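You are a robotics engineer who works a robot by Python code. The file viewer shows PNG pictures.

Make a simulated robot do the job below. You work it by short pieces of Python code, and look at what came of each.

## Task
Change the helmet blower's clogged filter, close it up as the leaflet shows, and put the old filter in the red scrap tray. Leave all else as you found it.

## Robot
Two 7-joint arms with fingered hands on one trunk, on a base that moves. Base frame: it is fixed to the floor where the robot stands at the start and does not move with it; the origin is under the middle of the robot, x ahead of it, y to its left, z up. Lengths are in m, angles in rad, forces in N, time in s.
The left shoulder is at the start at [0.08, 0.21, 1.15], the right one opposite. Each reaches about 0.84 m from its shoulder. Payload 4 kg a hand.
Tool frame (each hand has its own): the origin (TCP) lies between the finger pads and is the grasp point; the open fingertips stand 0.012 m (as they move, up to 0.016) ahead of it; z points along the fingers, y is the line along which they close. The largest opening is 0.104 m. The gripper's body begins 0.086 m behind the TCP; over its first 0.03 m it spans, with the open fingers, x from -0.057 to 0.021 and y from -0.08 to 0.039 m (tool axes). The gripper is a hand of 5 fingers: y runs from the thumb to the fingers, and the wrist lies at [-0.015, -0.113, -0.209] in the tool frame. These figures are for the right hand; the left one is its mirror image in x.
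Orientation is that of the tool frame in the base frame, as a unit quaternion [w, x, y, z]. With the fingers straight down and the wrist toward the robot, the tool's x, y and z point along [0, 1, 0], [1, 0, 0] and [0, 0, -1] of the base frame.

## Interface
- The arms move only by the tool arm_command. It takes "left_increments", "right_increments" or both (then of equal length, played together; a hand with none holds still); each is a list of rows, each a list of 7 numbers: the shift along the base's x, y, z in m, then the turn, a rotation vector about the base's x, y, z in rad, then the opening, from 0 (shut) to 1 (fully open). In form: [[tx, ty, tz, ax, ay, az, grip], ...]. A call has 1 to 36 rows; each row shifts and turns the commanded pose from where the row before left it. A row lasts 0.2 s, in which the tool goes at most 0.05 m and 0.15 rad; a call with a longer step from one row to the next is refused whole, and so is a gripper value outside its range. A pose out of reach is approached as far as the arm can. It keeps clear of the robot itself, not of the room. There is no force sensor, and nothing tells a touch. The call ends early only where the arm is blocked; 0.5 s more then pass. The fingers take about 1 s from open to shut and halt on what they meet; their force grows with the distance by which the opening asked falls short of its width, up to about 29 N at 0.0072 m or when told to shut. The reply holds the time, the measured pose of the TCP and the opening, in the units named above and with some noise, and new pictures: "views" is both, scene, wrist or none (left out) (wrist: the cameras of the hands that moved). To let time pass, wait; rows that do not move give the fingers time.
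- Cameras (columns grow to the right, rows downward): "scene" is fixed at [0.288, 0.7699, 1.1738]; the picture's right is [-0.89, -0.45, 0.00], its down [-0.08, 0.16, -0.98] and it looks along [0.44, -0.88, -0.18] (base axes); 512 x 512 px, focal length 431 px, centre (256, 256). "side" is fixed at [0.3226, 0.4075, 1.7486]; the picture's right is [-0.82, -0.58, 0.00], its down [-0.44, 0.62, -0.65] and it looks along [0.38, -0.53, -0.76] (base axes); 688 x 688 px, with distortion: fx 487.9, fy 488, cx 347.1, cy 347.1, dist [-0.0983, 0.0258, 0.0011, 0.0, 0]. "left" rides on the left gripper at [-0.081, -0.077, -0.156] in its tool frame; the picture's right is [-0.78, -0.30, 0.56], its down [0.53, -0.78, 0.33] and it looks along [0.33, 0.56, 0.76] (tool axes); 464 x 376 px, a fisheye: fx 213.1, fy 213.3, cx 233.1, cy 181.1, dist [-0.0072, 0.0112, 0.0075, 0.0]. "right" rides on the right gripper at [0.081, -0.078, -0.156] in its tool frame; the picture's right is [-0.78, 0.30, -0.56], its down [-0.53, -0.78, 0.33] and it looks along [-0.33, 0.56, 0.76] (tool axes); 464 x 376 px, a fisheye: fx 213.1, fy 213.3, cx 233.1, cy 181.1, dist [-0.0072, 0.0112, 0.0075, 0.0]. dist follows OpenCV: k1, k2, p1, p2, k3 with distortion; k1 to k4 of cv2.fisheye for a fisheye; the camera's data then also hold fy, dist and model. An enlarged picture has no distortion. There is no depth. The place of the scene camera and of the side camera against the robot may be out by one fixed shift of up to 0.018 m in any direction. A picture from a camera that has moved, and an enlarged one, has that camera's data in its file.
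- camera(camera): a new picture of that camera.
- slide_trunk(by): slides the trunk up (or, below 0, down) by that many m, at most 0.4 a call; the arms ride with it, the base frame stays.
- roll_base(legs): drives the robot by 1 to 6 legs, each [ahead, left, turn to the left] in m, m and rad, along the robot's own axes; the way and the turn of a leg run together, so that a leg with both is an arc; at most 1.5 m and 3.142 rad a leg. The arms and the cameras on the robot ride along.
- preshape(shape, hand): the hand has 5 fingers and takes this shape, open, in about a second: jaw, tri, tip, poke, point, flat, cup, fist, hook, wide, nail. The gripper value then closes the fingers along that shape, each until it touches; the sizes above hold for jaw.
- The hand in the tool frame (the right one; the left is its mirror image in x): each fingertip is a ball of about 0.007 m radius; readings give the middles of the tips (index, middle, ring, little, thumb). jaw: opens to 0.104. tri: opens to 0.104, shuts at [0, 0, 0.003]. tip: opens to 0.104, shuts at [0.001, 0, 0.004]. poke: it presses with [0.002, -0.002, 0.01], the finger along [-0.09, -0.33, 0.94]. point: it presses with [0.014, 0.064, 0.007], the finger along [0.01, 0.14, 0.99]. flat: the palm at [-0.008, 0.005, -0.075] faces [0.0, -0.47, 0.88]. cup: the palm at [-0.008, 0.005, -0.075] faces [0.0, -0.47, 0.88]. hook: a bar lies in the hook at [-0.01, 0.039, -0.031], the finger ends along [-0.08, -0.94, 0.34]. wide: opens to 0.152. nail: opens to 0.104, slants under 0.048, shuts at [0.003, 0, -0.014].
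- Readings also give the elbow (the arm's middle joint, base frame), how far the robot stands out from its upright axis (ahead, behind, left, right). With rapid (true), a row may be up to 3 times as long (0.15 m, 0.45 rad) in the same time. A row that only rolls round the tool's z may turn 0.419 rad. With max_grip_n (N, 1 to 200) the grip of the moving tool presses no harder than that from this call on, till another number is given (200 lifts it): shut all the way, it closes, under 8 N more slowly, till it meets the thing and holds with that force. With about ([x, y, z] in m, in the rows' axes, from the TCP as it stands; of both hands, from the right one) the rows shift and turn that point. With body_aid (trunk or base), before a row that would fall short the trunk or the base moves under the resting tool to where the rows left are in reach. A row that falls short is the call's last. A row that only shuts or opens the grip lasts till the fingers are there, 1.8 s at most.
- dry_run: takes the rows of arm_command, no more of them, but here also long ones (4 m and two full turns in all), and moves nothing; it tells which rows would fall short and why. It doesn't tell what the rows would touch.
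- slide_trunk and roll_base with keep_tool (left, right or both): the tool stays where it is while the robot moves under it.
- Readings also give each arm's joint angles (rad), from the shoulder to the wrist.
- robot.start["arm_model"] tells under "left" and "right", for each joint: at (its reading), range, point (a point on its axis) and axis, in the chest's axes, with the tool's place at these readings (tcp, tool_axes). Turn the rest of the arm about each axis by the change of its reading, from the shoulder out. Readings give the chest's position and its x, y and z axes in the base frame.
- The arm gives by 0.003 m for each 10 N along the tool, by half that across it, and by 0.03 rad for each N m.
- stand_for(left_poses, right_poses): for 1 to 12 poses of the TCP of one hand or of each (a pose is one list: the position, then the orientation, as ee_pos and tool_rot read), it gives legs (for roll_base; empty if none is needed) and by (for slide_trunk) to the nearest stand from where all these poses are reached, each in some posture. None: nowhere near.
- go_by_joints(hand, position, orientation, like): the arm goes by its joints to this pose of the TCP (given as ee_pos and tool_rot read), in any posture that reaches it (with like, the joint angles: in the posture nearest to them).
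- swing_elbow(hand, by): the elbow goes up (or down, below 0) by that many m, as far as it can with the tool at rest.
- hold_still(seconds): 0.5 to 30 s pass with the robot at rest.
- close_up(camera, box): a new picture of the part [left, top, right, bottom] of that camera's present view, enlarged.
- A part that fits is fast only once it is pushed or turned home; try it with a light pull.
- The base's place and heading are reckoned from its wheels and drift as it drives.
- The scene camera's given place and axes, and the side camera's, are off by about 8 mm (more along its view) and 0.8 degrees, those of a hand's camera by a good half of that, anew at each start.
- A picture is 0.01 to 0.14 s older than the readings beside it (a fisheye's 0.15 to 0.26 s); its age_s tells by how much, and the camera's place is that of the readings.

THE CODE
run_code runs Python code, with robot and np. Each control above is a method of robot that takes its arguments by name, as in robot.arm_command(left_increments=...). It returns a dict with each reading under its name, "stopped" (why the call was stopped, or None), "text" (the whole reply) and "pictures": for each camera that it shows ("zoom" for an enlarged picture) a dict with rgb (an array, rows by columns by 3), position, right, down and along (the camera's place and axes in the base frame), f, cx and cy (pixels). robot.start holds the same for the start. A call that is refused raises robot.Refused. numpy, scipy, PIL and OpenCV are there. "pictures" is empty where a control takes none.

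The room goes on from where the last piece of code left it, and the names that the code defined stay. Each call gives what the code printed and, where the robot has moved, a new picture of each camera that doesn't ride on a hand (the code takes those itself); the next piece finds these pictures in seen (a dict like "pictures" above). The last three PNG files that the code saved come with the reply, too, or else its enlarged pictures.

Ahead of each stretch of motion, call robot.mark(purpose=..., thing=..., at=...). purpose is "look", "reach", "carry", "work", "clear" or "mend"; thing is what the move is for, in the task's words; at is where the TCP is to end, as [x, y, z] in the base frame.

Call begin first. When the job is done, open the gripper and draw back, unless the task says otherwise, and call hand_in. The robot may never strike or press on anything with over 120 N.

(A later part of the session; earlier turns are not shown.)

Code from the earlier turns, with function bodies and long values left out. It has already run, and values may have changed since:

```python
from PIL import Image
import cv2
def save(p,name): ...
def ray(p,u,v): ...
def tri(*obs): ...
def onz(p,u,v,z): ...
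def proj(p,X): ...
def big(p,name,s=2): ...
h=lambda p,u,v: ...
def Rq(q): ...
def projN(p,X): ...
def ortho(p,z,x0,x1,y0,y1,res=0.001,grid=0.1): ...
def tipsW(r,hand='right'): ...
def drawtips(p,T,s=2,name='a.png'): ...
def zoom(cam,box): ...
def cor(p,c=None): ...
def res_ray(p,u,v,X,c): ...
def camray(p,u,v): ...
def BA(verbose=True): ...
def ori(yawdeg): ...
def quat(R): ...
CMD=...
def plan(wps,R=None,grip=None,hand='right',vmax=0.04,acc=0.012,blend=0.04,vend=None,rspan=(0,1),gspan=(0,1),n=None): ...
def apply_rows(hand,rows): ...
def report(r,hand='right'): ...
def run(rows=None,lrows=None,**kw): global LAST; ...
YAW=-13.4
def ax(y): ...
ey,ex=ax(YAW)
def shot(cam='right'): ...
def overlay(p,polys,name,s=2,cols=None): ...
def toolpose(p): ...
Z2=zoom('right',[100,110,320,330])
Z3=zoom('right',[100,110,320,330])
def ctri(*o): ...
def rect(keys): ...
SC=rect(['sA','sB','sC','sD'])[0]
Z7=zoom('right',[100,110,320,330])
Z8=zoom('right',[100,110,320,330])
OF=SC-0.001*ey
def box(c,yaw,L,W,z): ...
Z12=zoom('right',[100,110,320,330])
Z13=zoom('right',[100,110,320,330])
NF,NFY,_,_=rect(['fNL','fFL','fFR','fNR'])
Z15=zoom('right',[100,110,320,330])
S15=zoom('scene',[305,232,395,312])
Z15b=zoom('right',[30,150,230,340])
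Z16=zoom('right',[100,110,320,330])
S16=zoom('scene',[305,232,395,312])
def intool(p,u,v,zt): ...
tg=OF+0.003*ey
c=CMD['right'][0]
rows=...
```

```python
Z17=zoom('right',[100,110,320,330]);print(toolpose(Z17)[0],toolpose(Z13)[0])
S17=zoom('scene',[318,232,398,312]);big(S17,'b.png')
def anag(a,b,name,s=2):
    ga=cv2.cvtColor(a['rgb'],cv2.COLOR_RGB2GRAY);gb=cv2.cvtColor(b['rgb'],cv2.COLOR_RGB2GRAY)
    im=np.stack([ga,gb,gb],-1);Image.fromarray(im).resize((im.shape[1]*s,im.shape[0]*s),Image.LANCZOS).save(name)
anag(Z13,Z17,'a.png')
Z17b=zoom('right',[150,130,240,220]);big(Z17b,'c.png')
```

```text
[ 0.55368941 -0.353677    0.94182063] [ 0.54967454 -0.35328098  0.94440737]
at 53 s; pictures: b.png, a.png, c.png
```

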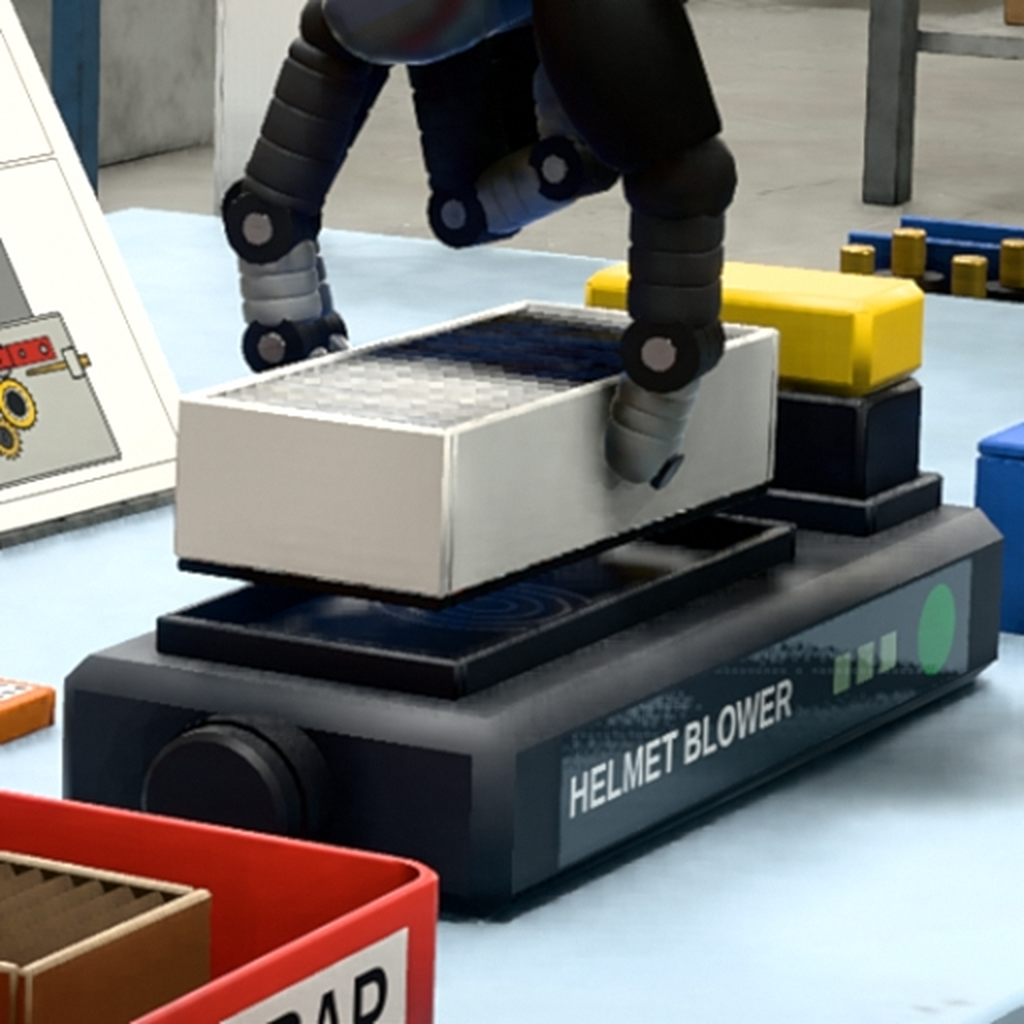

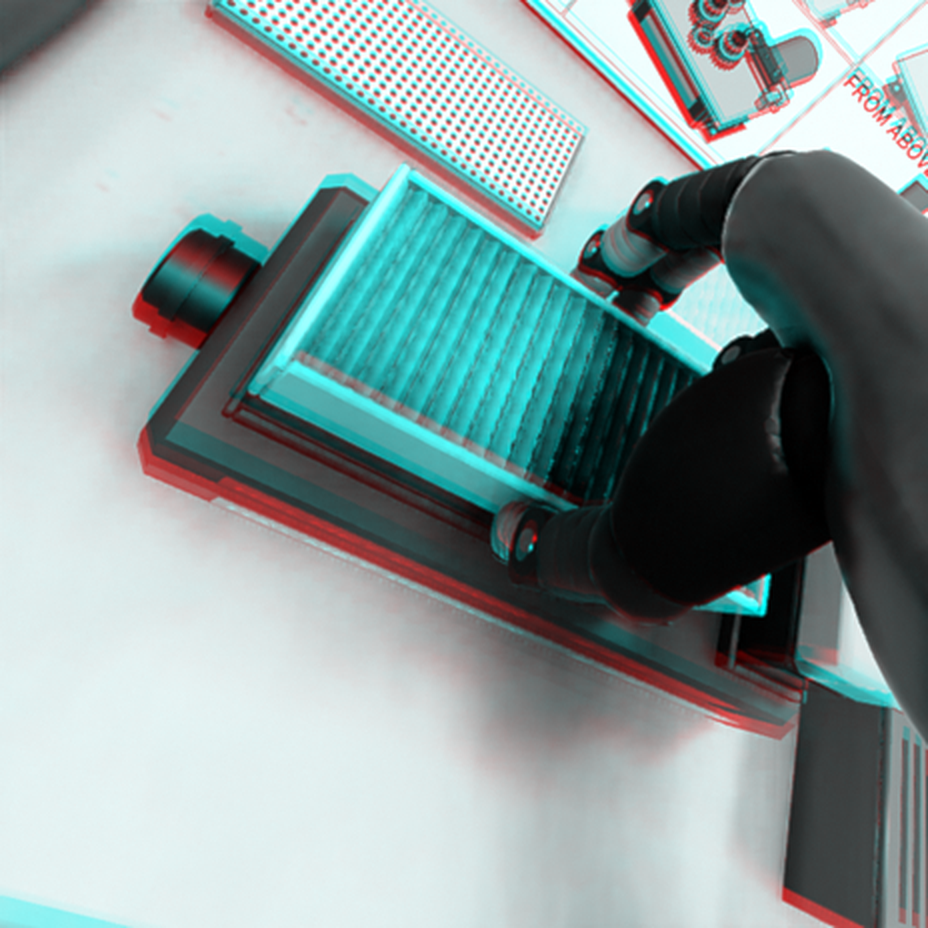

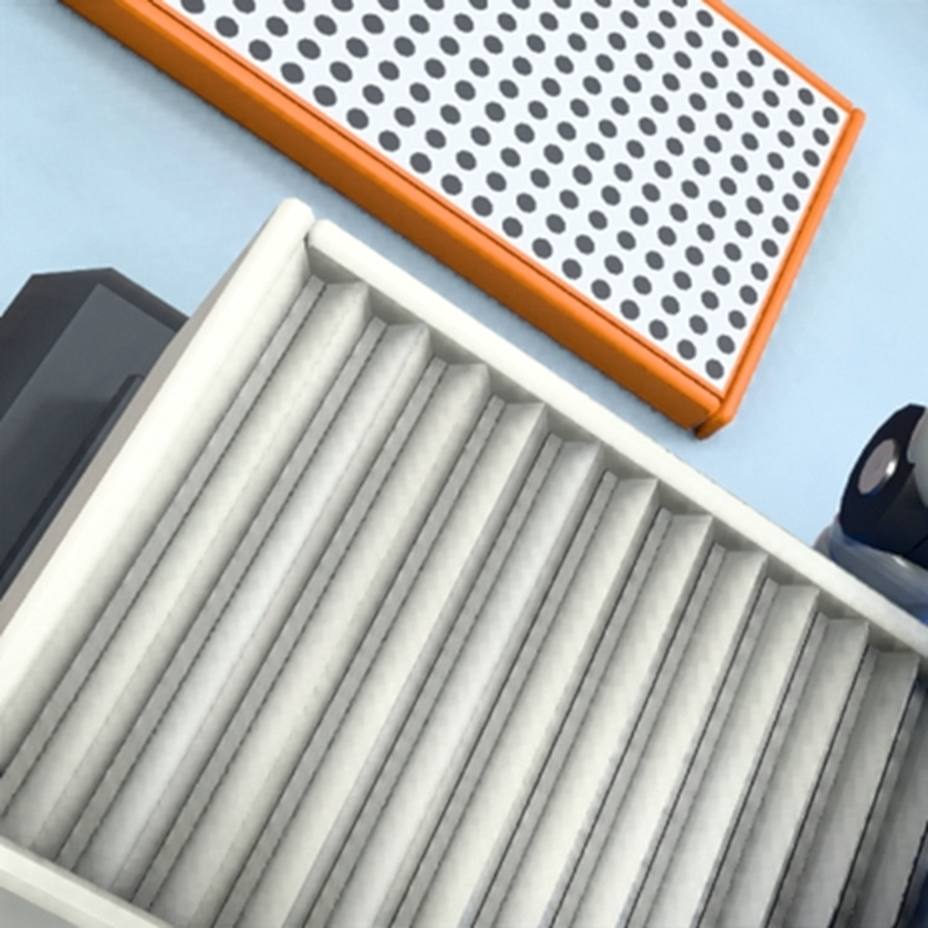

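```python
def bright(p,name,g=0.55,s=2):
    im=(255*(p['rgb']/255.)**g).astype(np.uint8);Image.fromarray(im).resize((im.shape[1]*s,im.shape[0]*s),Image.LANCZOS).save(name)
def boxat(cam,X,half,full=None):
    p=shot(cam);uv=projN(cor(p),X)[0];return [uv[0]-half,uv[1]-half,uv[0]+half,uv[1]+half]
rim=box(SC,-13.3,0.154,0.066,0.907)
Z17c=zoom('right',boxat('right',rim[0]+[0.01,-0.01,0],36));bright(Z17c,'a.png')
Z17d=zoom('right',boxat('right',rim[3]+[0.0,0.0,0.015],30));bright(Z17d,'b.png')
D17=zoom('side',[405,270,505,370]);big(D17,'c.png',1)
```

```text
at 53 s; pictures: a.png, b.png, c.png
```

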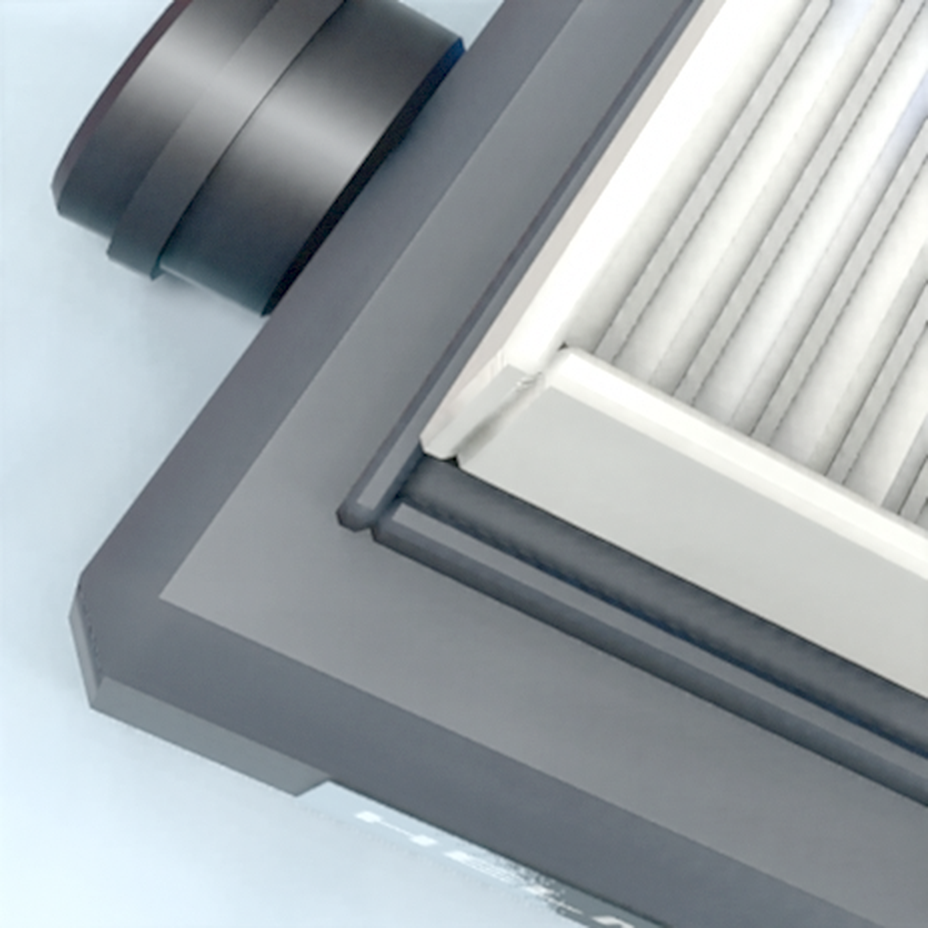

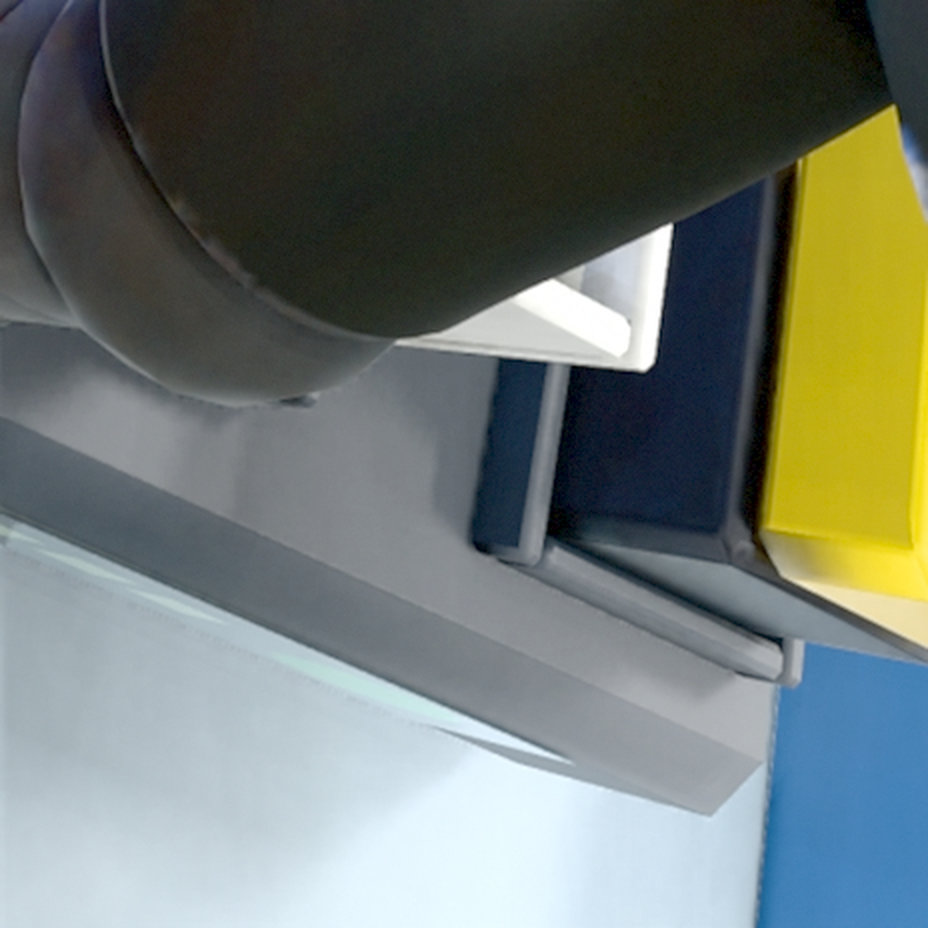

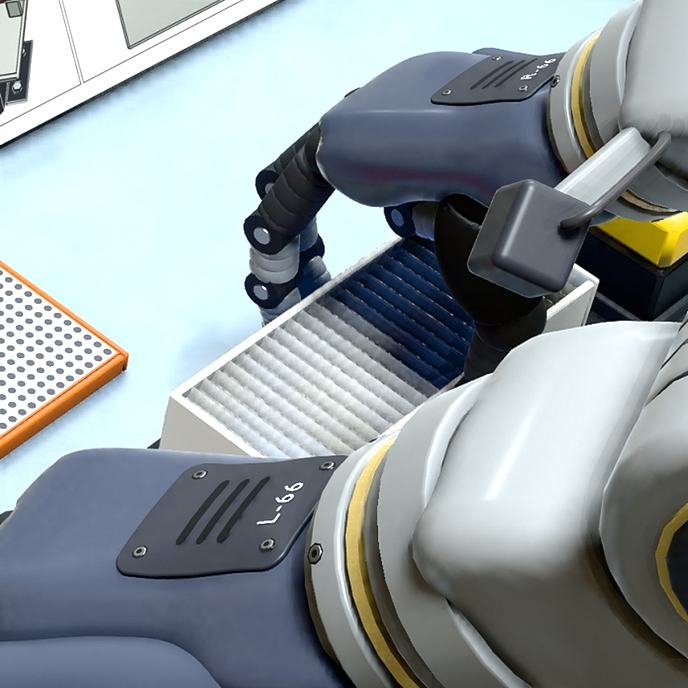

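```python
def uvz(p,pp,z):
    Q=np.array([onz(cor(p),u/2-.25,v/2-.25,z) for u,v in pp]);return np.stack([Q@ey,Q@ex],1).round(4).tolist()
print('rim outer left',uvz(Z17c,[(338,510),(690,0)],0.9035))
print('rim outer near (bottom)',uvz(Z17c,[(372,539),(928,808)],0.900))
print('rim inner near top',uvz(Z17c,[(400,497),(928,757)],0.9065))
print('rim inner left top',uvz(Z17c,[(385,497),(415,448)],0.9065))
print('filter left bottom',uvz(Z17c,[(419,438),(700,0)],0.9190))
print('filter near bottom',uvz(Z17c,[(462,469),(928,697)],0.9185))
print('base top corner',uvz(Z17c,[(160,597),(582,0),(860,922)],0.900))
print('base near edge at right',uvz(Z17d,[(0,415),(755,762)],0.900))
print('filter right top',uvz(Z17d,[(652,368),(672,225)],0.9495))
print('filter far top',uvz(Z17b,[(322,221),(928,622)],0.9505),uvz(Z17b,[(284,200),(0,600)],0.9505))
```

```text
rim outer left [[0.5853, -0.1395], [0.6402, -0.1401]]
rim outer near (bottom) [[0.5851, -0.143], [0.585, -0.1965]]
rim inner near top [[0.5876, -0.1428], [0.5875, -0.1925]]
rim inner left top [[0.5871, -0.1419], [0.5915, -0.1417]]
filter left bottom [[0.5895, -0.1411], [0.6333, -0.1405]]
filter near bottom [[0.589, -0.1451], [0.5892, -0.1867]]
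base top corner [[0.5745, -0.1322], [0.6361, -0.1321], [0.5741, -0.1952]]
base near edge at right [[0.5745, -0.2657], [0.5742, -0.3656]]
filter right top [[0.5902, -0.2914], [0.6013, -0.2915]]
filter far top [[0.6486, -0.1445], [0.6496, -0.2097]] [[0.6482, -0.1411], [0.6062, -0.14]]
at 53 s; pictures: none, as the robot has not moved
```

```python
def crop(p,b,name,s=8,g=0.6):
    im=(255*(p['rgb'][b[1]:b[3],b[0]:b[2]]/255.)**g).astype(np.uint8);im=cv2.resize(im,None,fx=s,fy=s,interpolation=cv2.INTER_CUBIC);Image.fromarray(im).save(name)
crop(Z12,[100,110,220,230],'a.png');crop(Z13,[100,110,220,230],'b.png');crop(Z17,[100,110,220,230],'c.png')
```

```text
at 53 s; pictures: a.png, b.png, c.png
```

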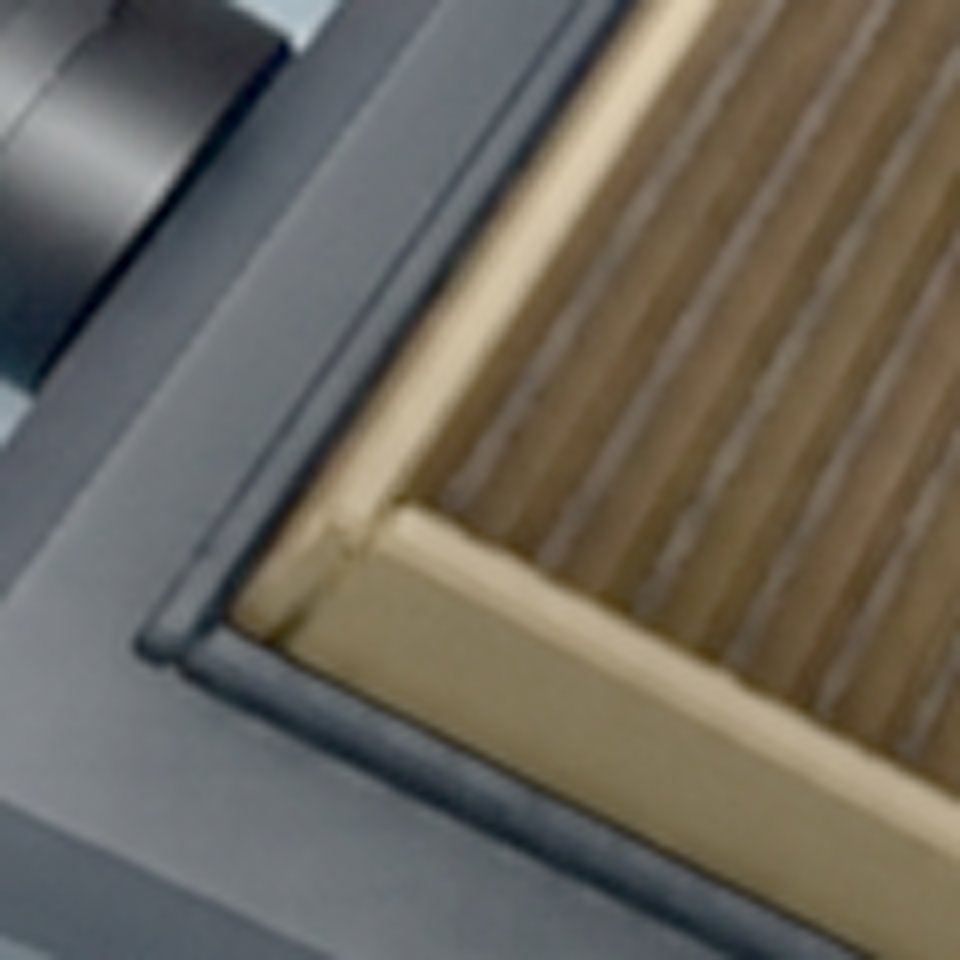

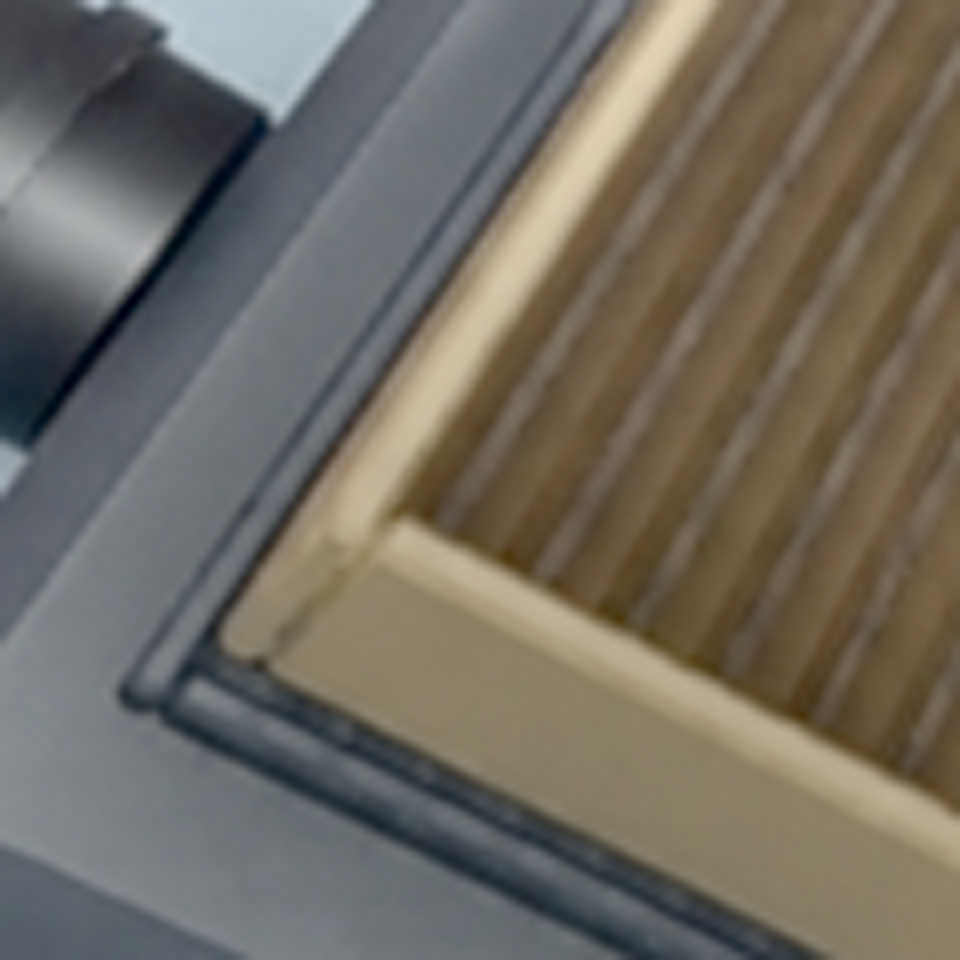

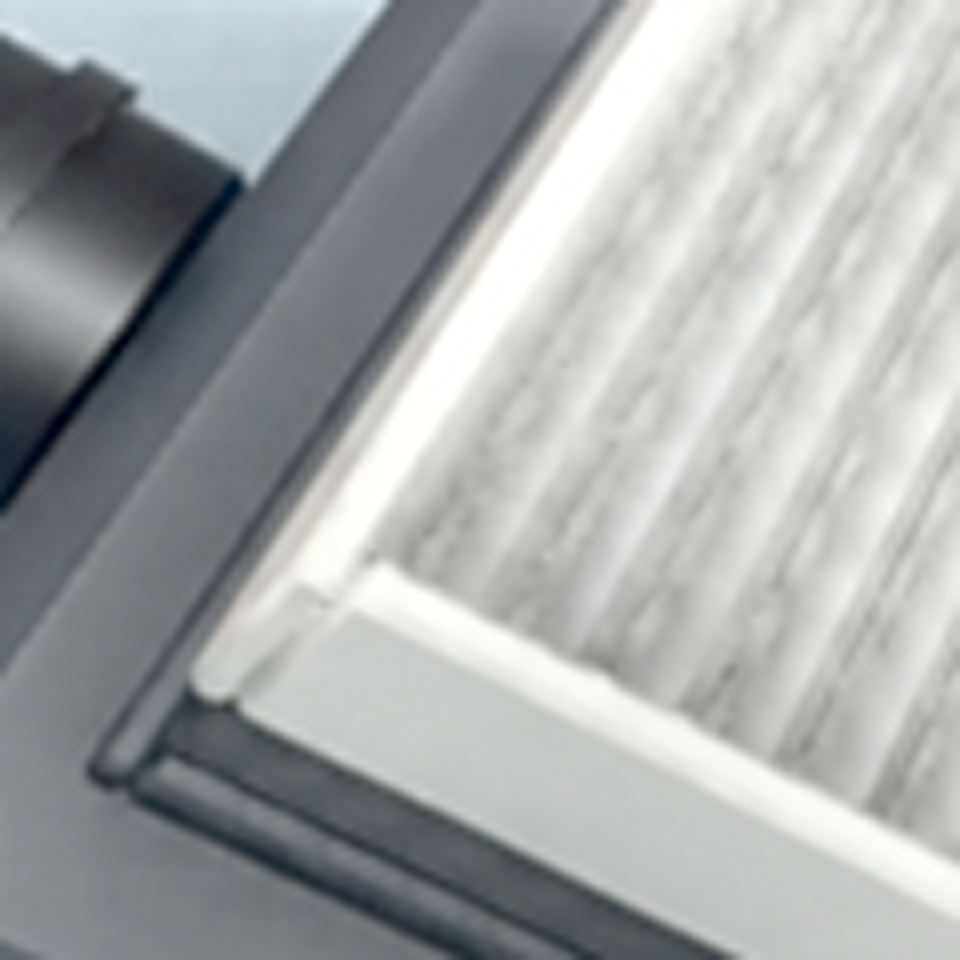

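```python
def small(du=0,dv=0,dz=0,ru=0,rv=0,rz=0,n=3,grip=None,w=None):
    d=du*ey+dv*ex+np.array([0,0,dz]);rr=np.radians(ru*ey+rv*ex+np.array([0,0,rz]))
    w=np.ones(n)/n if w is None else np.array(w)/np.sum(w)
    g=CMD['right'][2] if grip is None else grip
    return [[*map(float,d*k),*map(float,rr*k),g] for k in w]
r=run(small(du=-0.0003,dv=-0.0016,dz=-0.007,ru=-0.5,rz=0.2,w=[1,1.3,0.7]))
```

```text
t 53.9 stopped None pos [ 0.5519 -0.3558  0.9349] err mm [-0.   1.1  0.9] rot err deg [0.38 0.39 0.03] w 0.0528
  tips [[0.0096, 0.0331, 0.0035], [-0.0076, 0.033, 0.004], [-0.0249, -0.0061, -0.0658], [-0.0369, -0.0047, -0.0699], [0.0024, -0.0359, 0.0031]]
at 54 s; pictures: scene, side
```

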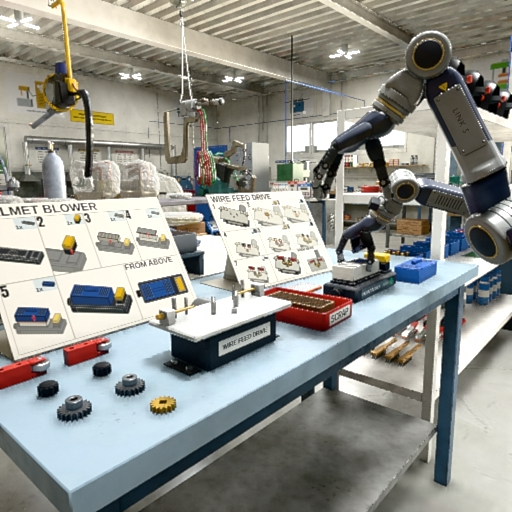

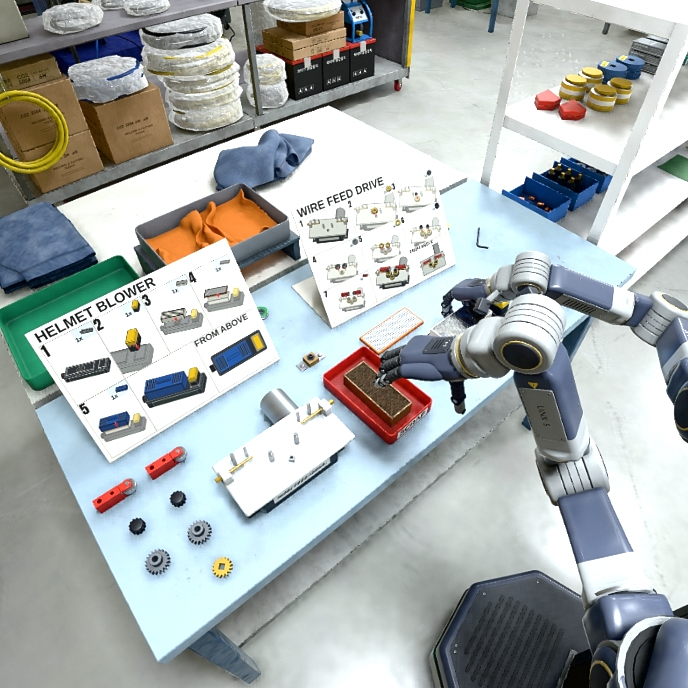

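```python
Z18c=zoom('right',boxat('right',rim[0]+[0.01,-0.01,0],36));bright(Z18c,'a.png');print(toolpose(Z18c)[0])
S18=zoom('scene',[318,232,398,312]);bright(S18,'b.png',0.75)
```

```text
[ 0.55293629 -0.35638204  0.93526908]
at 54 s; pictures: a.png, b.png
```

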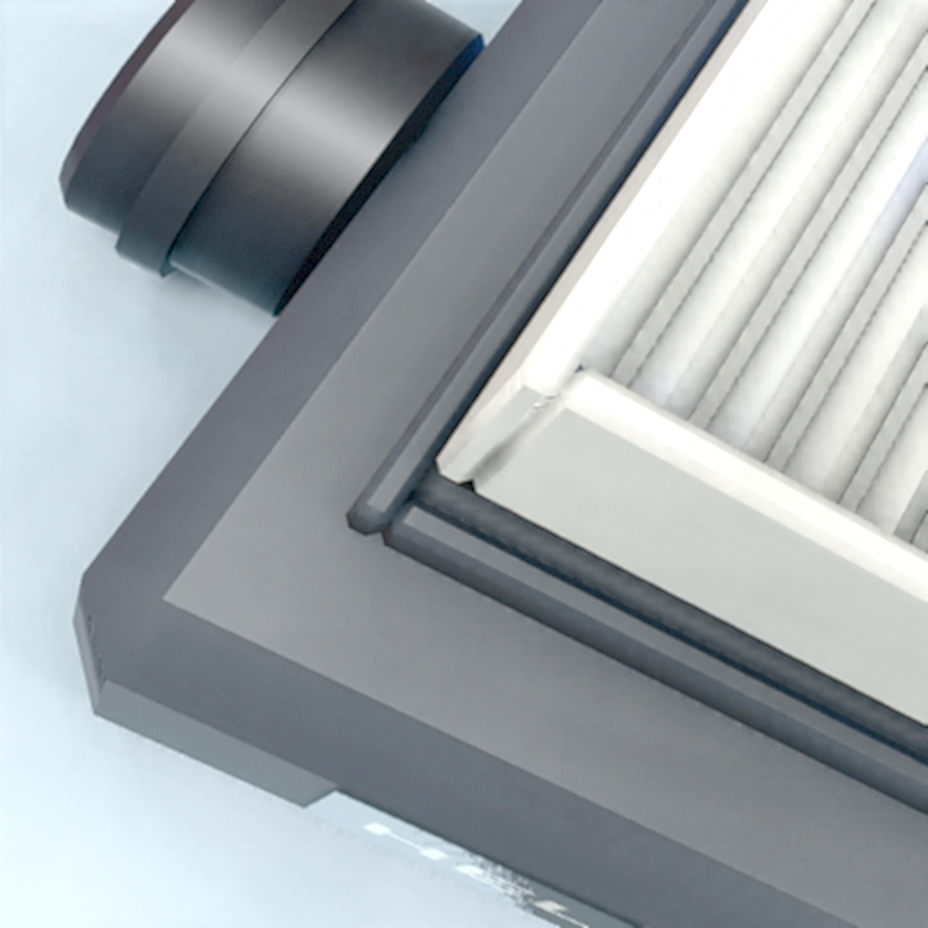

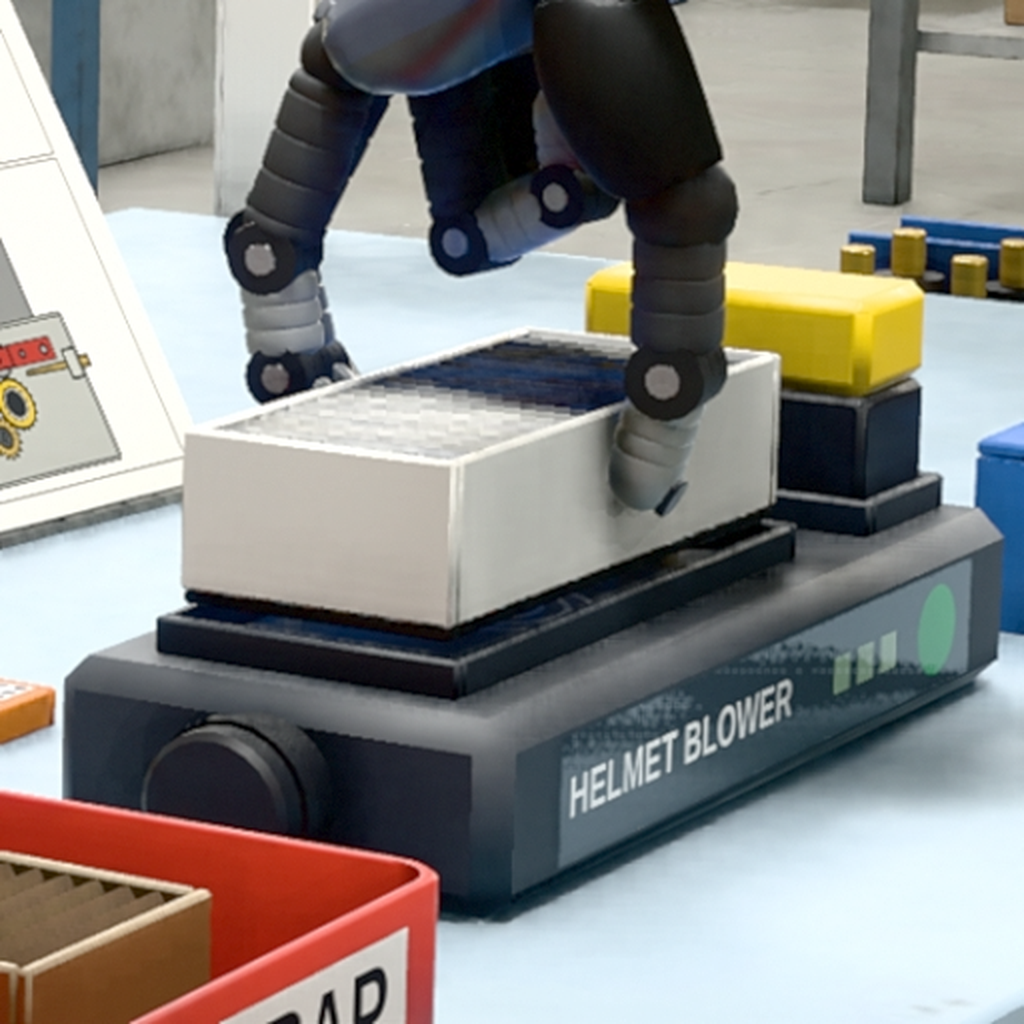

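```python
print('rim outer left',uvz(Z18c,[(348,513),(715,0)],0.9035),'filter left',uvz(Z18c,[(437,460),(747,0)],0.912),'near',uvz(Z18c,[(383,545)],0.900),uvz(Z18c,[(477,494)],0.912))
robot.mark(purpose='work',thing='new filter',at=[float(CMD['right'][0][0]),float(CMD['right'][0][1]),0.9255])
r=run(small(dv=-0.0003,dz=-0.0105,ru=-0.2,w=[1,1.5,1.5,1.5,1]))
S19=zoom('scene',[318,232,398,312]);bright(S19,'b.png',0.75)
Z19c=zoom('right',boxat('right',rim[0]+[0.01,-0.01,0],36));bright(Z19c,'a.png');print(toolpose(Z19c)[0],CMD['right'][0])
```

```text
rim outer left [[0.5856, -0.14], [0.6403, -0.1408]] filter left [[0.5902, -0.1431], [0.6378, -0.1429]] near [[0.5852, -0.1437]] [[0.5893, -0.1469]]
t 55.3 stopped None pos [ 0.5516 -0.3569  0.9269] err mm [-0.3  0.2  3.4] rot err deg [ 0.13 -0.01  0.13] w 0.0528
  tips [[0.0096, 0.0331, 0.0035], [-0.009, 0.0332, 0.004], [-0.0249, -0.0061, -0.0658], [-0.0369, -0.0047, -0.0699], [0.001, -0.0372, 0.0031]]
[ 0.5522673  -0.35629856  0.92452183] [ 0.55187418 -0.35714633  0.9235    ]
at 55 s; pictures: scene, side, b.png, a.png
```

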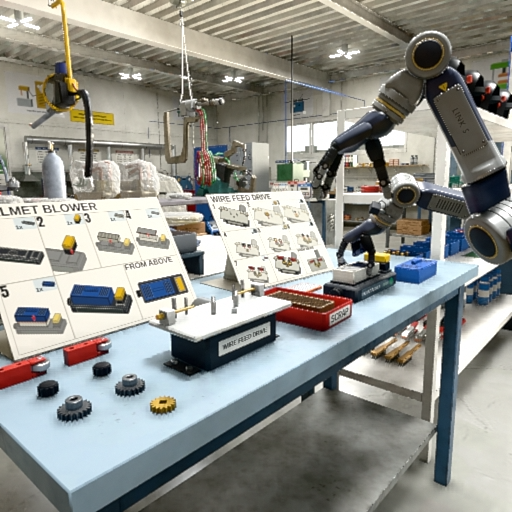

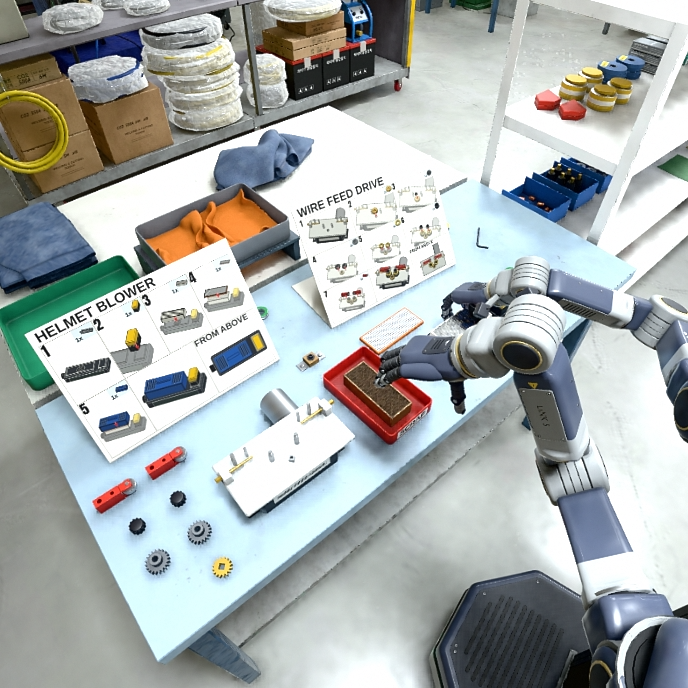

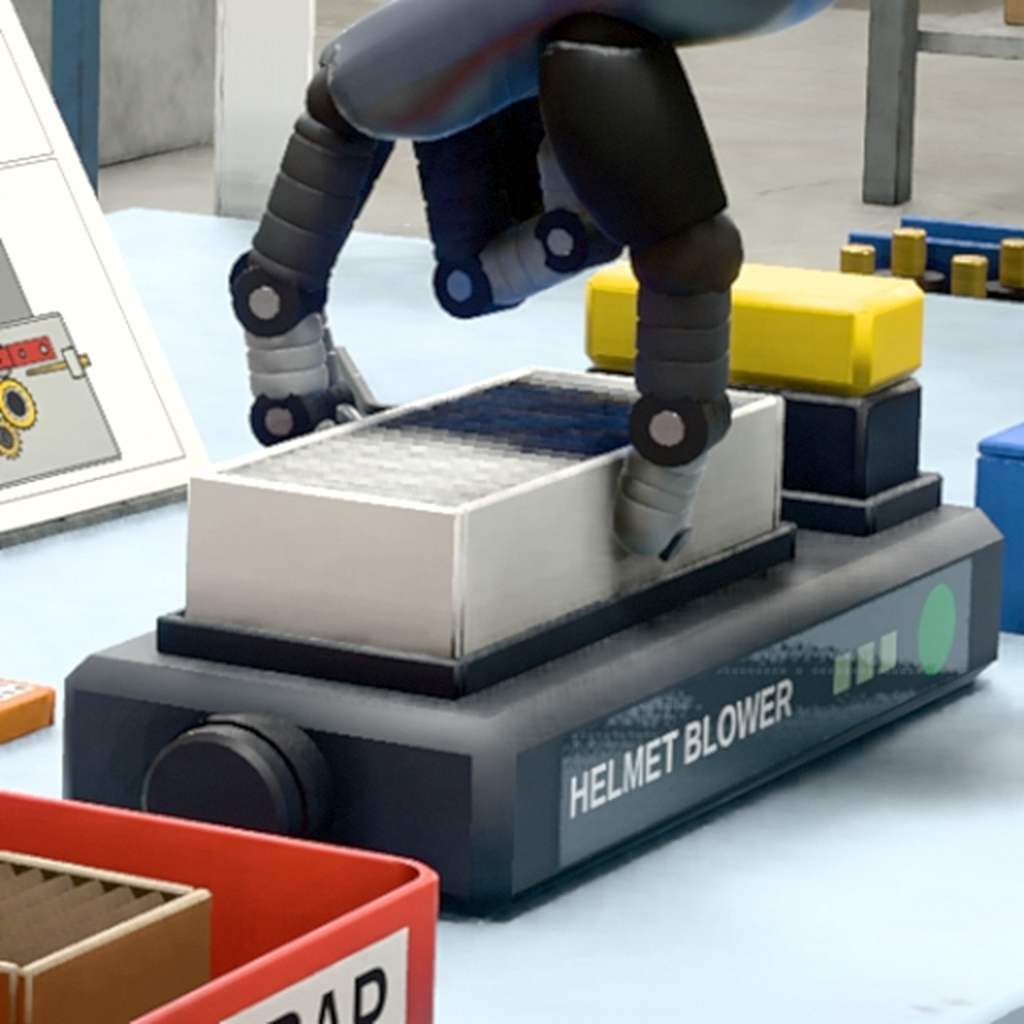

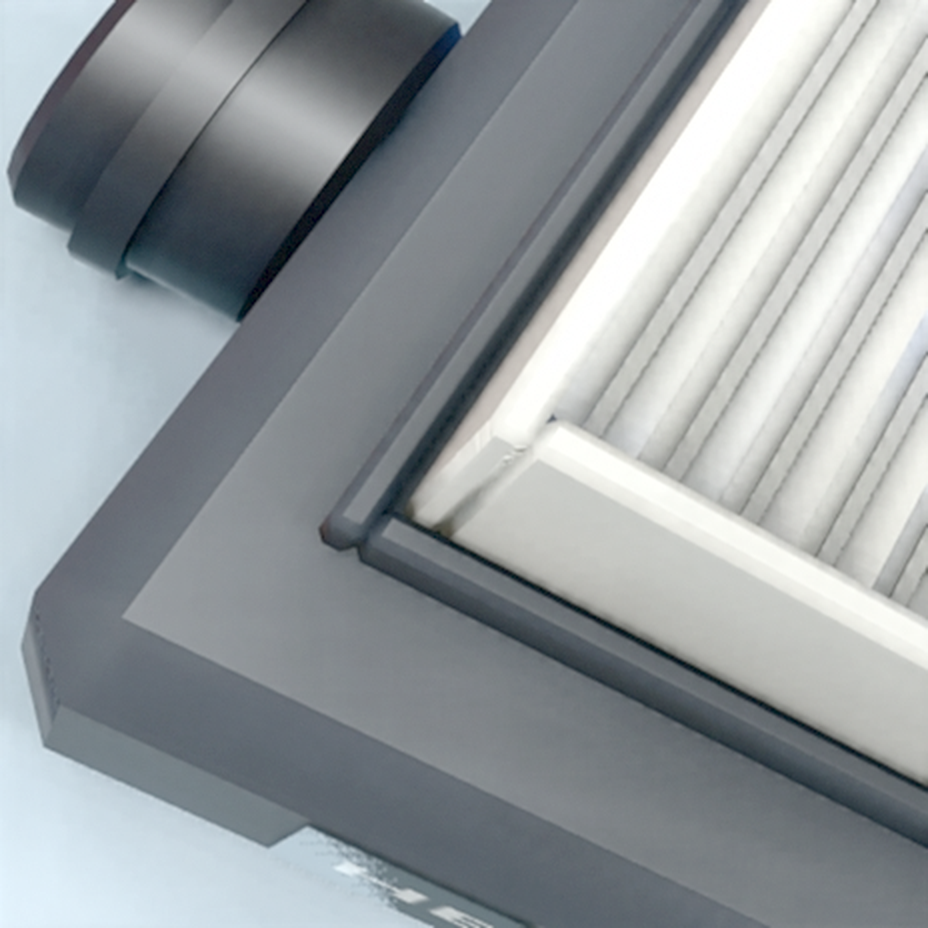

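```python
r=run(small(du=0.0007,dz=-0.005,w=[1,1,1])+small(n=1))
S20=zoom('scene',[318,232,398,312]);Z20=zoom('right',[100,110,320,330]);print(toolpose(Z20)[0],CMD['right'][0])
r=run(small(dz=0.0085,w=[1.5,1.5,1,0.7]))
```

```text
t 56.2 stopped None pos [ 0.5522 -0.3561  0.9261] err mm [-0.4  1.2  7.6] rot err deg [ 0.09 -0.34  0.13] w 0.053
  tips [[0.0096, 0.0331, 0.0035], [-0.009, 0.0332, 0.004], [-0.0249, -0.0061, -0.0658], [-0.0369, -0.0047, -0.0699], [0.001, -0.0372, 0.0031]]
[ 0.55312703 -0.3550574   0.9247187 ] [ 0.55255512 -0.35730856  0.9185    ]
t 57.4 stopped None pos [ 0.5533 -0.355   0.9277] err mm [0.7 2.3 0.7] rot err deg [ 0.04 -0.09 -0.03] w 0.053
  tips [[0.0096, 0.0331, 0.0035], [-0.009, 0.0332, 0.004], [-0.0249, -0.0061, -0.0658], [-0.0369, -0.0047, -0.0699], [0.0003, -0.0359, 0.0024]]
at 57 s; pictures: scene, side, 130_zoom.png, 131_zoom.png
```

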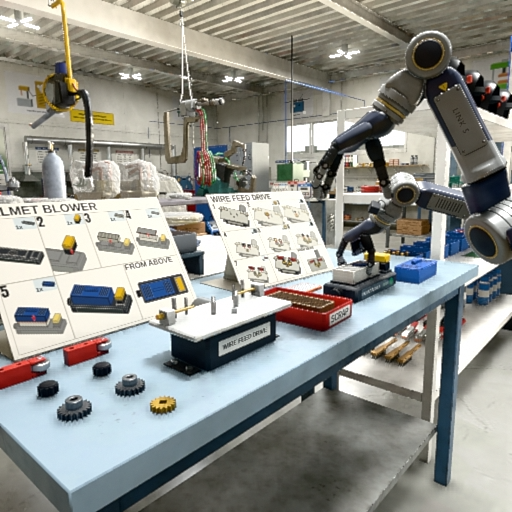

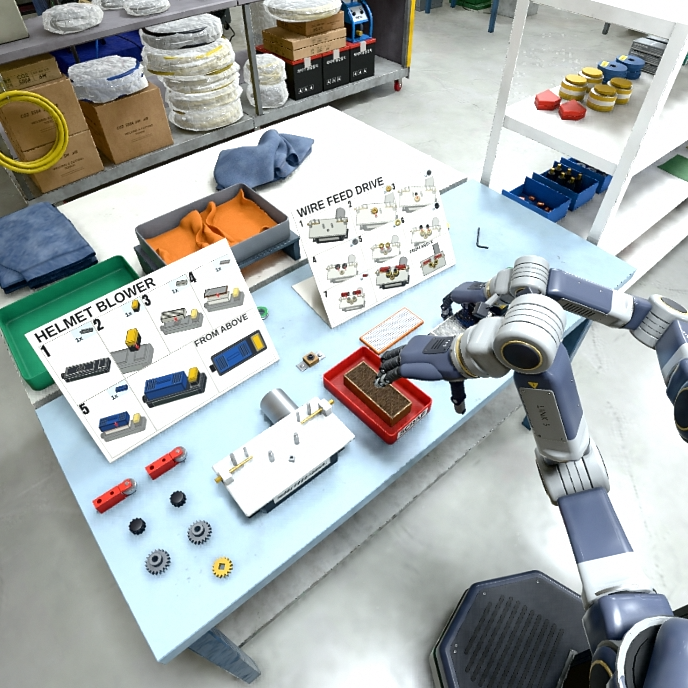

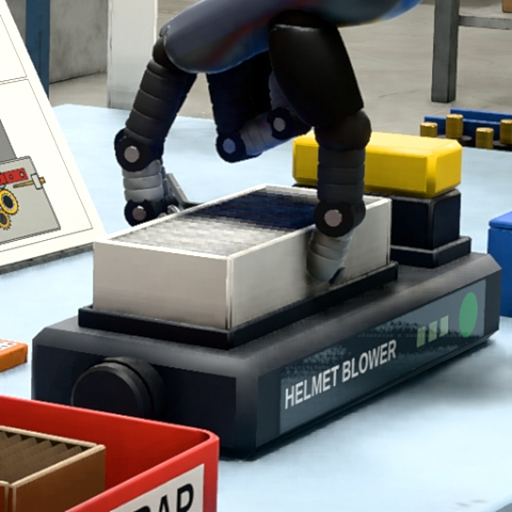

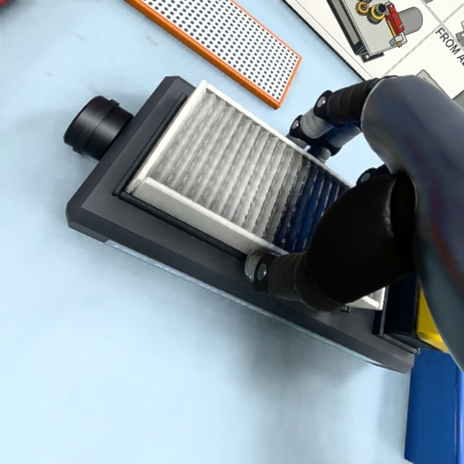

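```python
S21=zoom('scene',[318,232,398,312]);Z21=zoom('right',[100,110,320,330]);print(toolpose(Z21)[0],CMD['right'][0])
bright(S20,'a.png',0.75);bright(S21,'b.png',0.75)
def edge_y(p,x0,x1,y0,y1):
    g=cv2.cvtColor(p['rgb'],cv2.COLOR_RGB2GRAY).astype(float)[y0:y1,x0:x1].mean(1);return np.round(g).astype(int).tolist()
def shift(a,b,bx):
    ga=cv2.cvtColor(a['rgb'],cv2.COLOR_RGB2GRAY).astype(np.float32);gb=cv2.cvtColor(b['rgb'],cv2.COLOR_RGB2GRAY).astype(np.float32)
    ga=cv2.GaussianBlur(ga,(0,0),0.8);gb=cv2.GaussianBlur(gb,(0,0),0.8)
    T=ga[bx[1]:bx[3],bx[0]:bx[2]];m=14
    Rr=cv2.matchTemplate(gb[bx[1]-m:bx[3]+m,bx[0]-m:bx[2]+m],T,cv2.TM_CCOEFF_NORMED)
    j,i=np.unravel_index(Rr.argmax(),Rr.shape)
    f=lambda l,c,r_:0.5*(l-r_)/(l-2*c+r_)
    try: return round(float(i-m+f(Rr[j,i-1],Rr[j,i],Rr[j,i+1])),2),round(float(j-m+f(Rr[j-1,i],Rr[j,i],Rr[j+1,i])),2),round(float(Rr.max()),3)
    except Exception: return i-m,j-m
for nm,bx in (('B',[84,228,124,252]),('A',[205,245,250,272]),('D',[370,188,400,215]),('base',[290,340,400,410])):
    print(nm,'S19->S20',shift(S19,S20,bx),'S20->S21',shift(S20,S21,bx))
```

```text
[ 0.55287711 -0.35466519  0.92793123] [ 0.55255512 -0.35730856  0.927     ]
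B S19->S20 (-5.48, 2.05, 0.927) S20->S21 (3.96, -4.07, 0.853)
A S19->S20 (-0.31, 2.58, 0.963) S20->S21 (-0.08, -4.44, 0.959)
D S19->S20 (-0.46, 0.11, 0.994) S20->S21 (-1.05, -5.75, 0.94)
base S19->S20 (0.02, 0.03, 1.0) S20->S21 (0.01, -0.01, 1.0)
at 57 s; pictures: a.png, b.png
```

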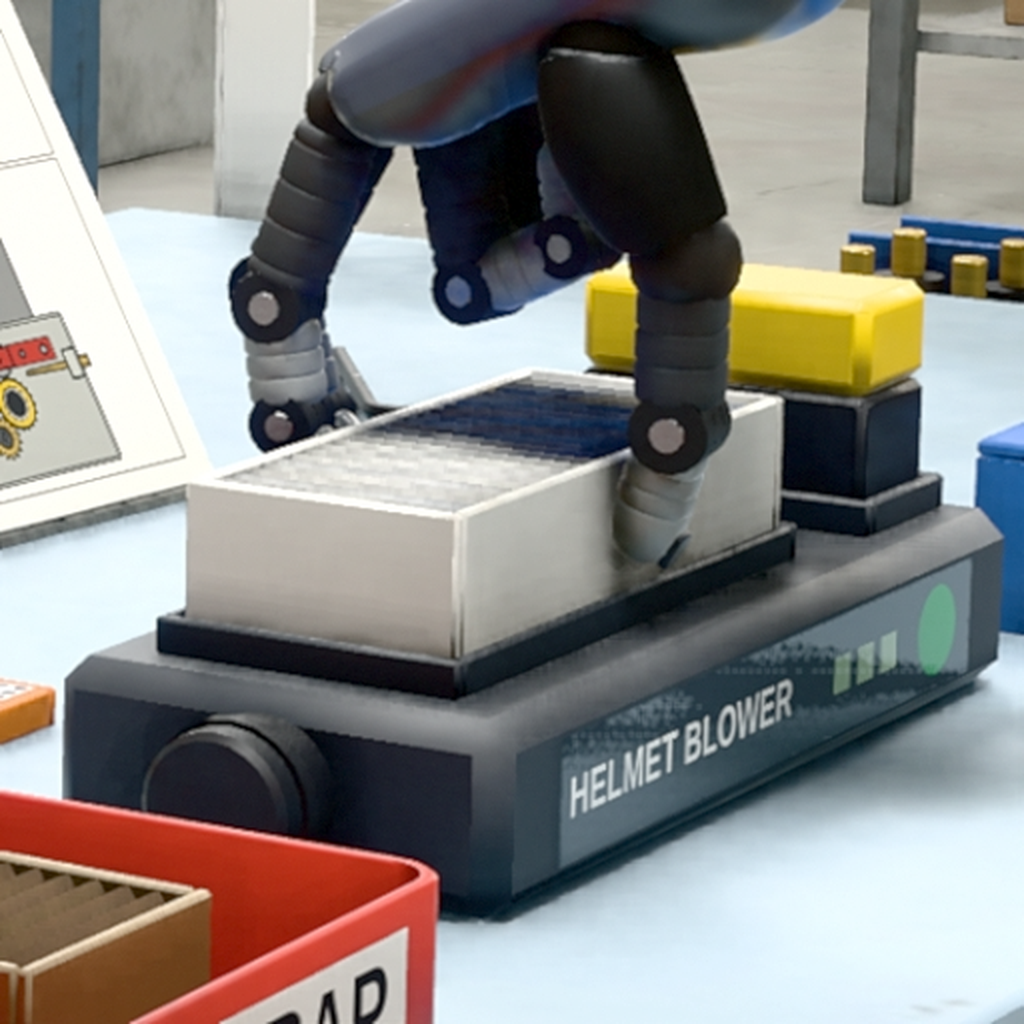

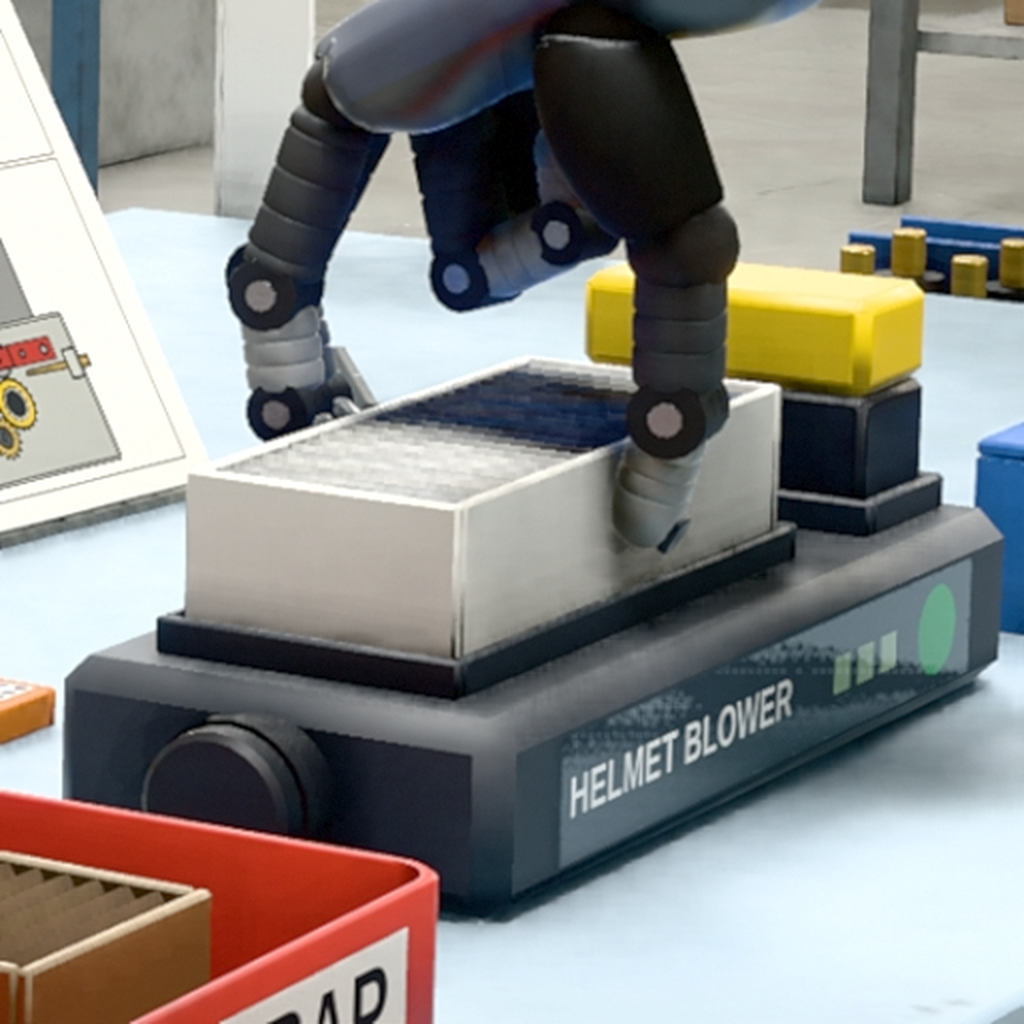

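```python
print('screen Z7->Z8',shift(Z7,Z8,[165,78,215,110]),shift(Z7,Z8,[124,160,160,190]),'base',shift(Z7,Z8,[60,100,125,165]),shift(Z7,Z8,[62,195,115,245]))
crop(Z7,[90,130,210,250],'a.png',6);crop(Z8,[90,130,210,250],'b.png',6)
print('cover Z2->Z3 base',shift(Z2,Z3,[60,100,115,165]),'bench mark',shift(Z2,Z3,[130,16,165,55]))
```

```text
screen Z7->Z8 (-0.25, 1.99, 0.955) (-0.97, 3.7, 0.989) base (1.12, 0.47, 0.998) (0.95, 0.45, 0.997)
cover Z2->Z3 base (2.17, -1.0, 0.997) bench mark (2.52, -1.81, 0.978)
at 57 s; pictures: a.png, b.png
```

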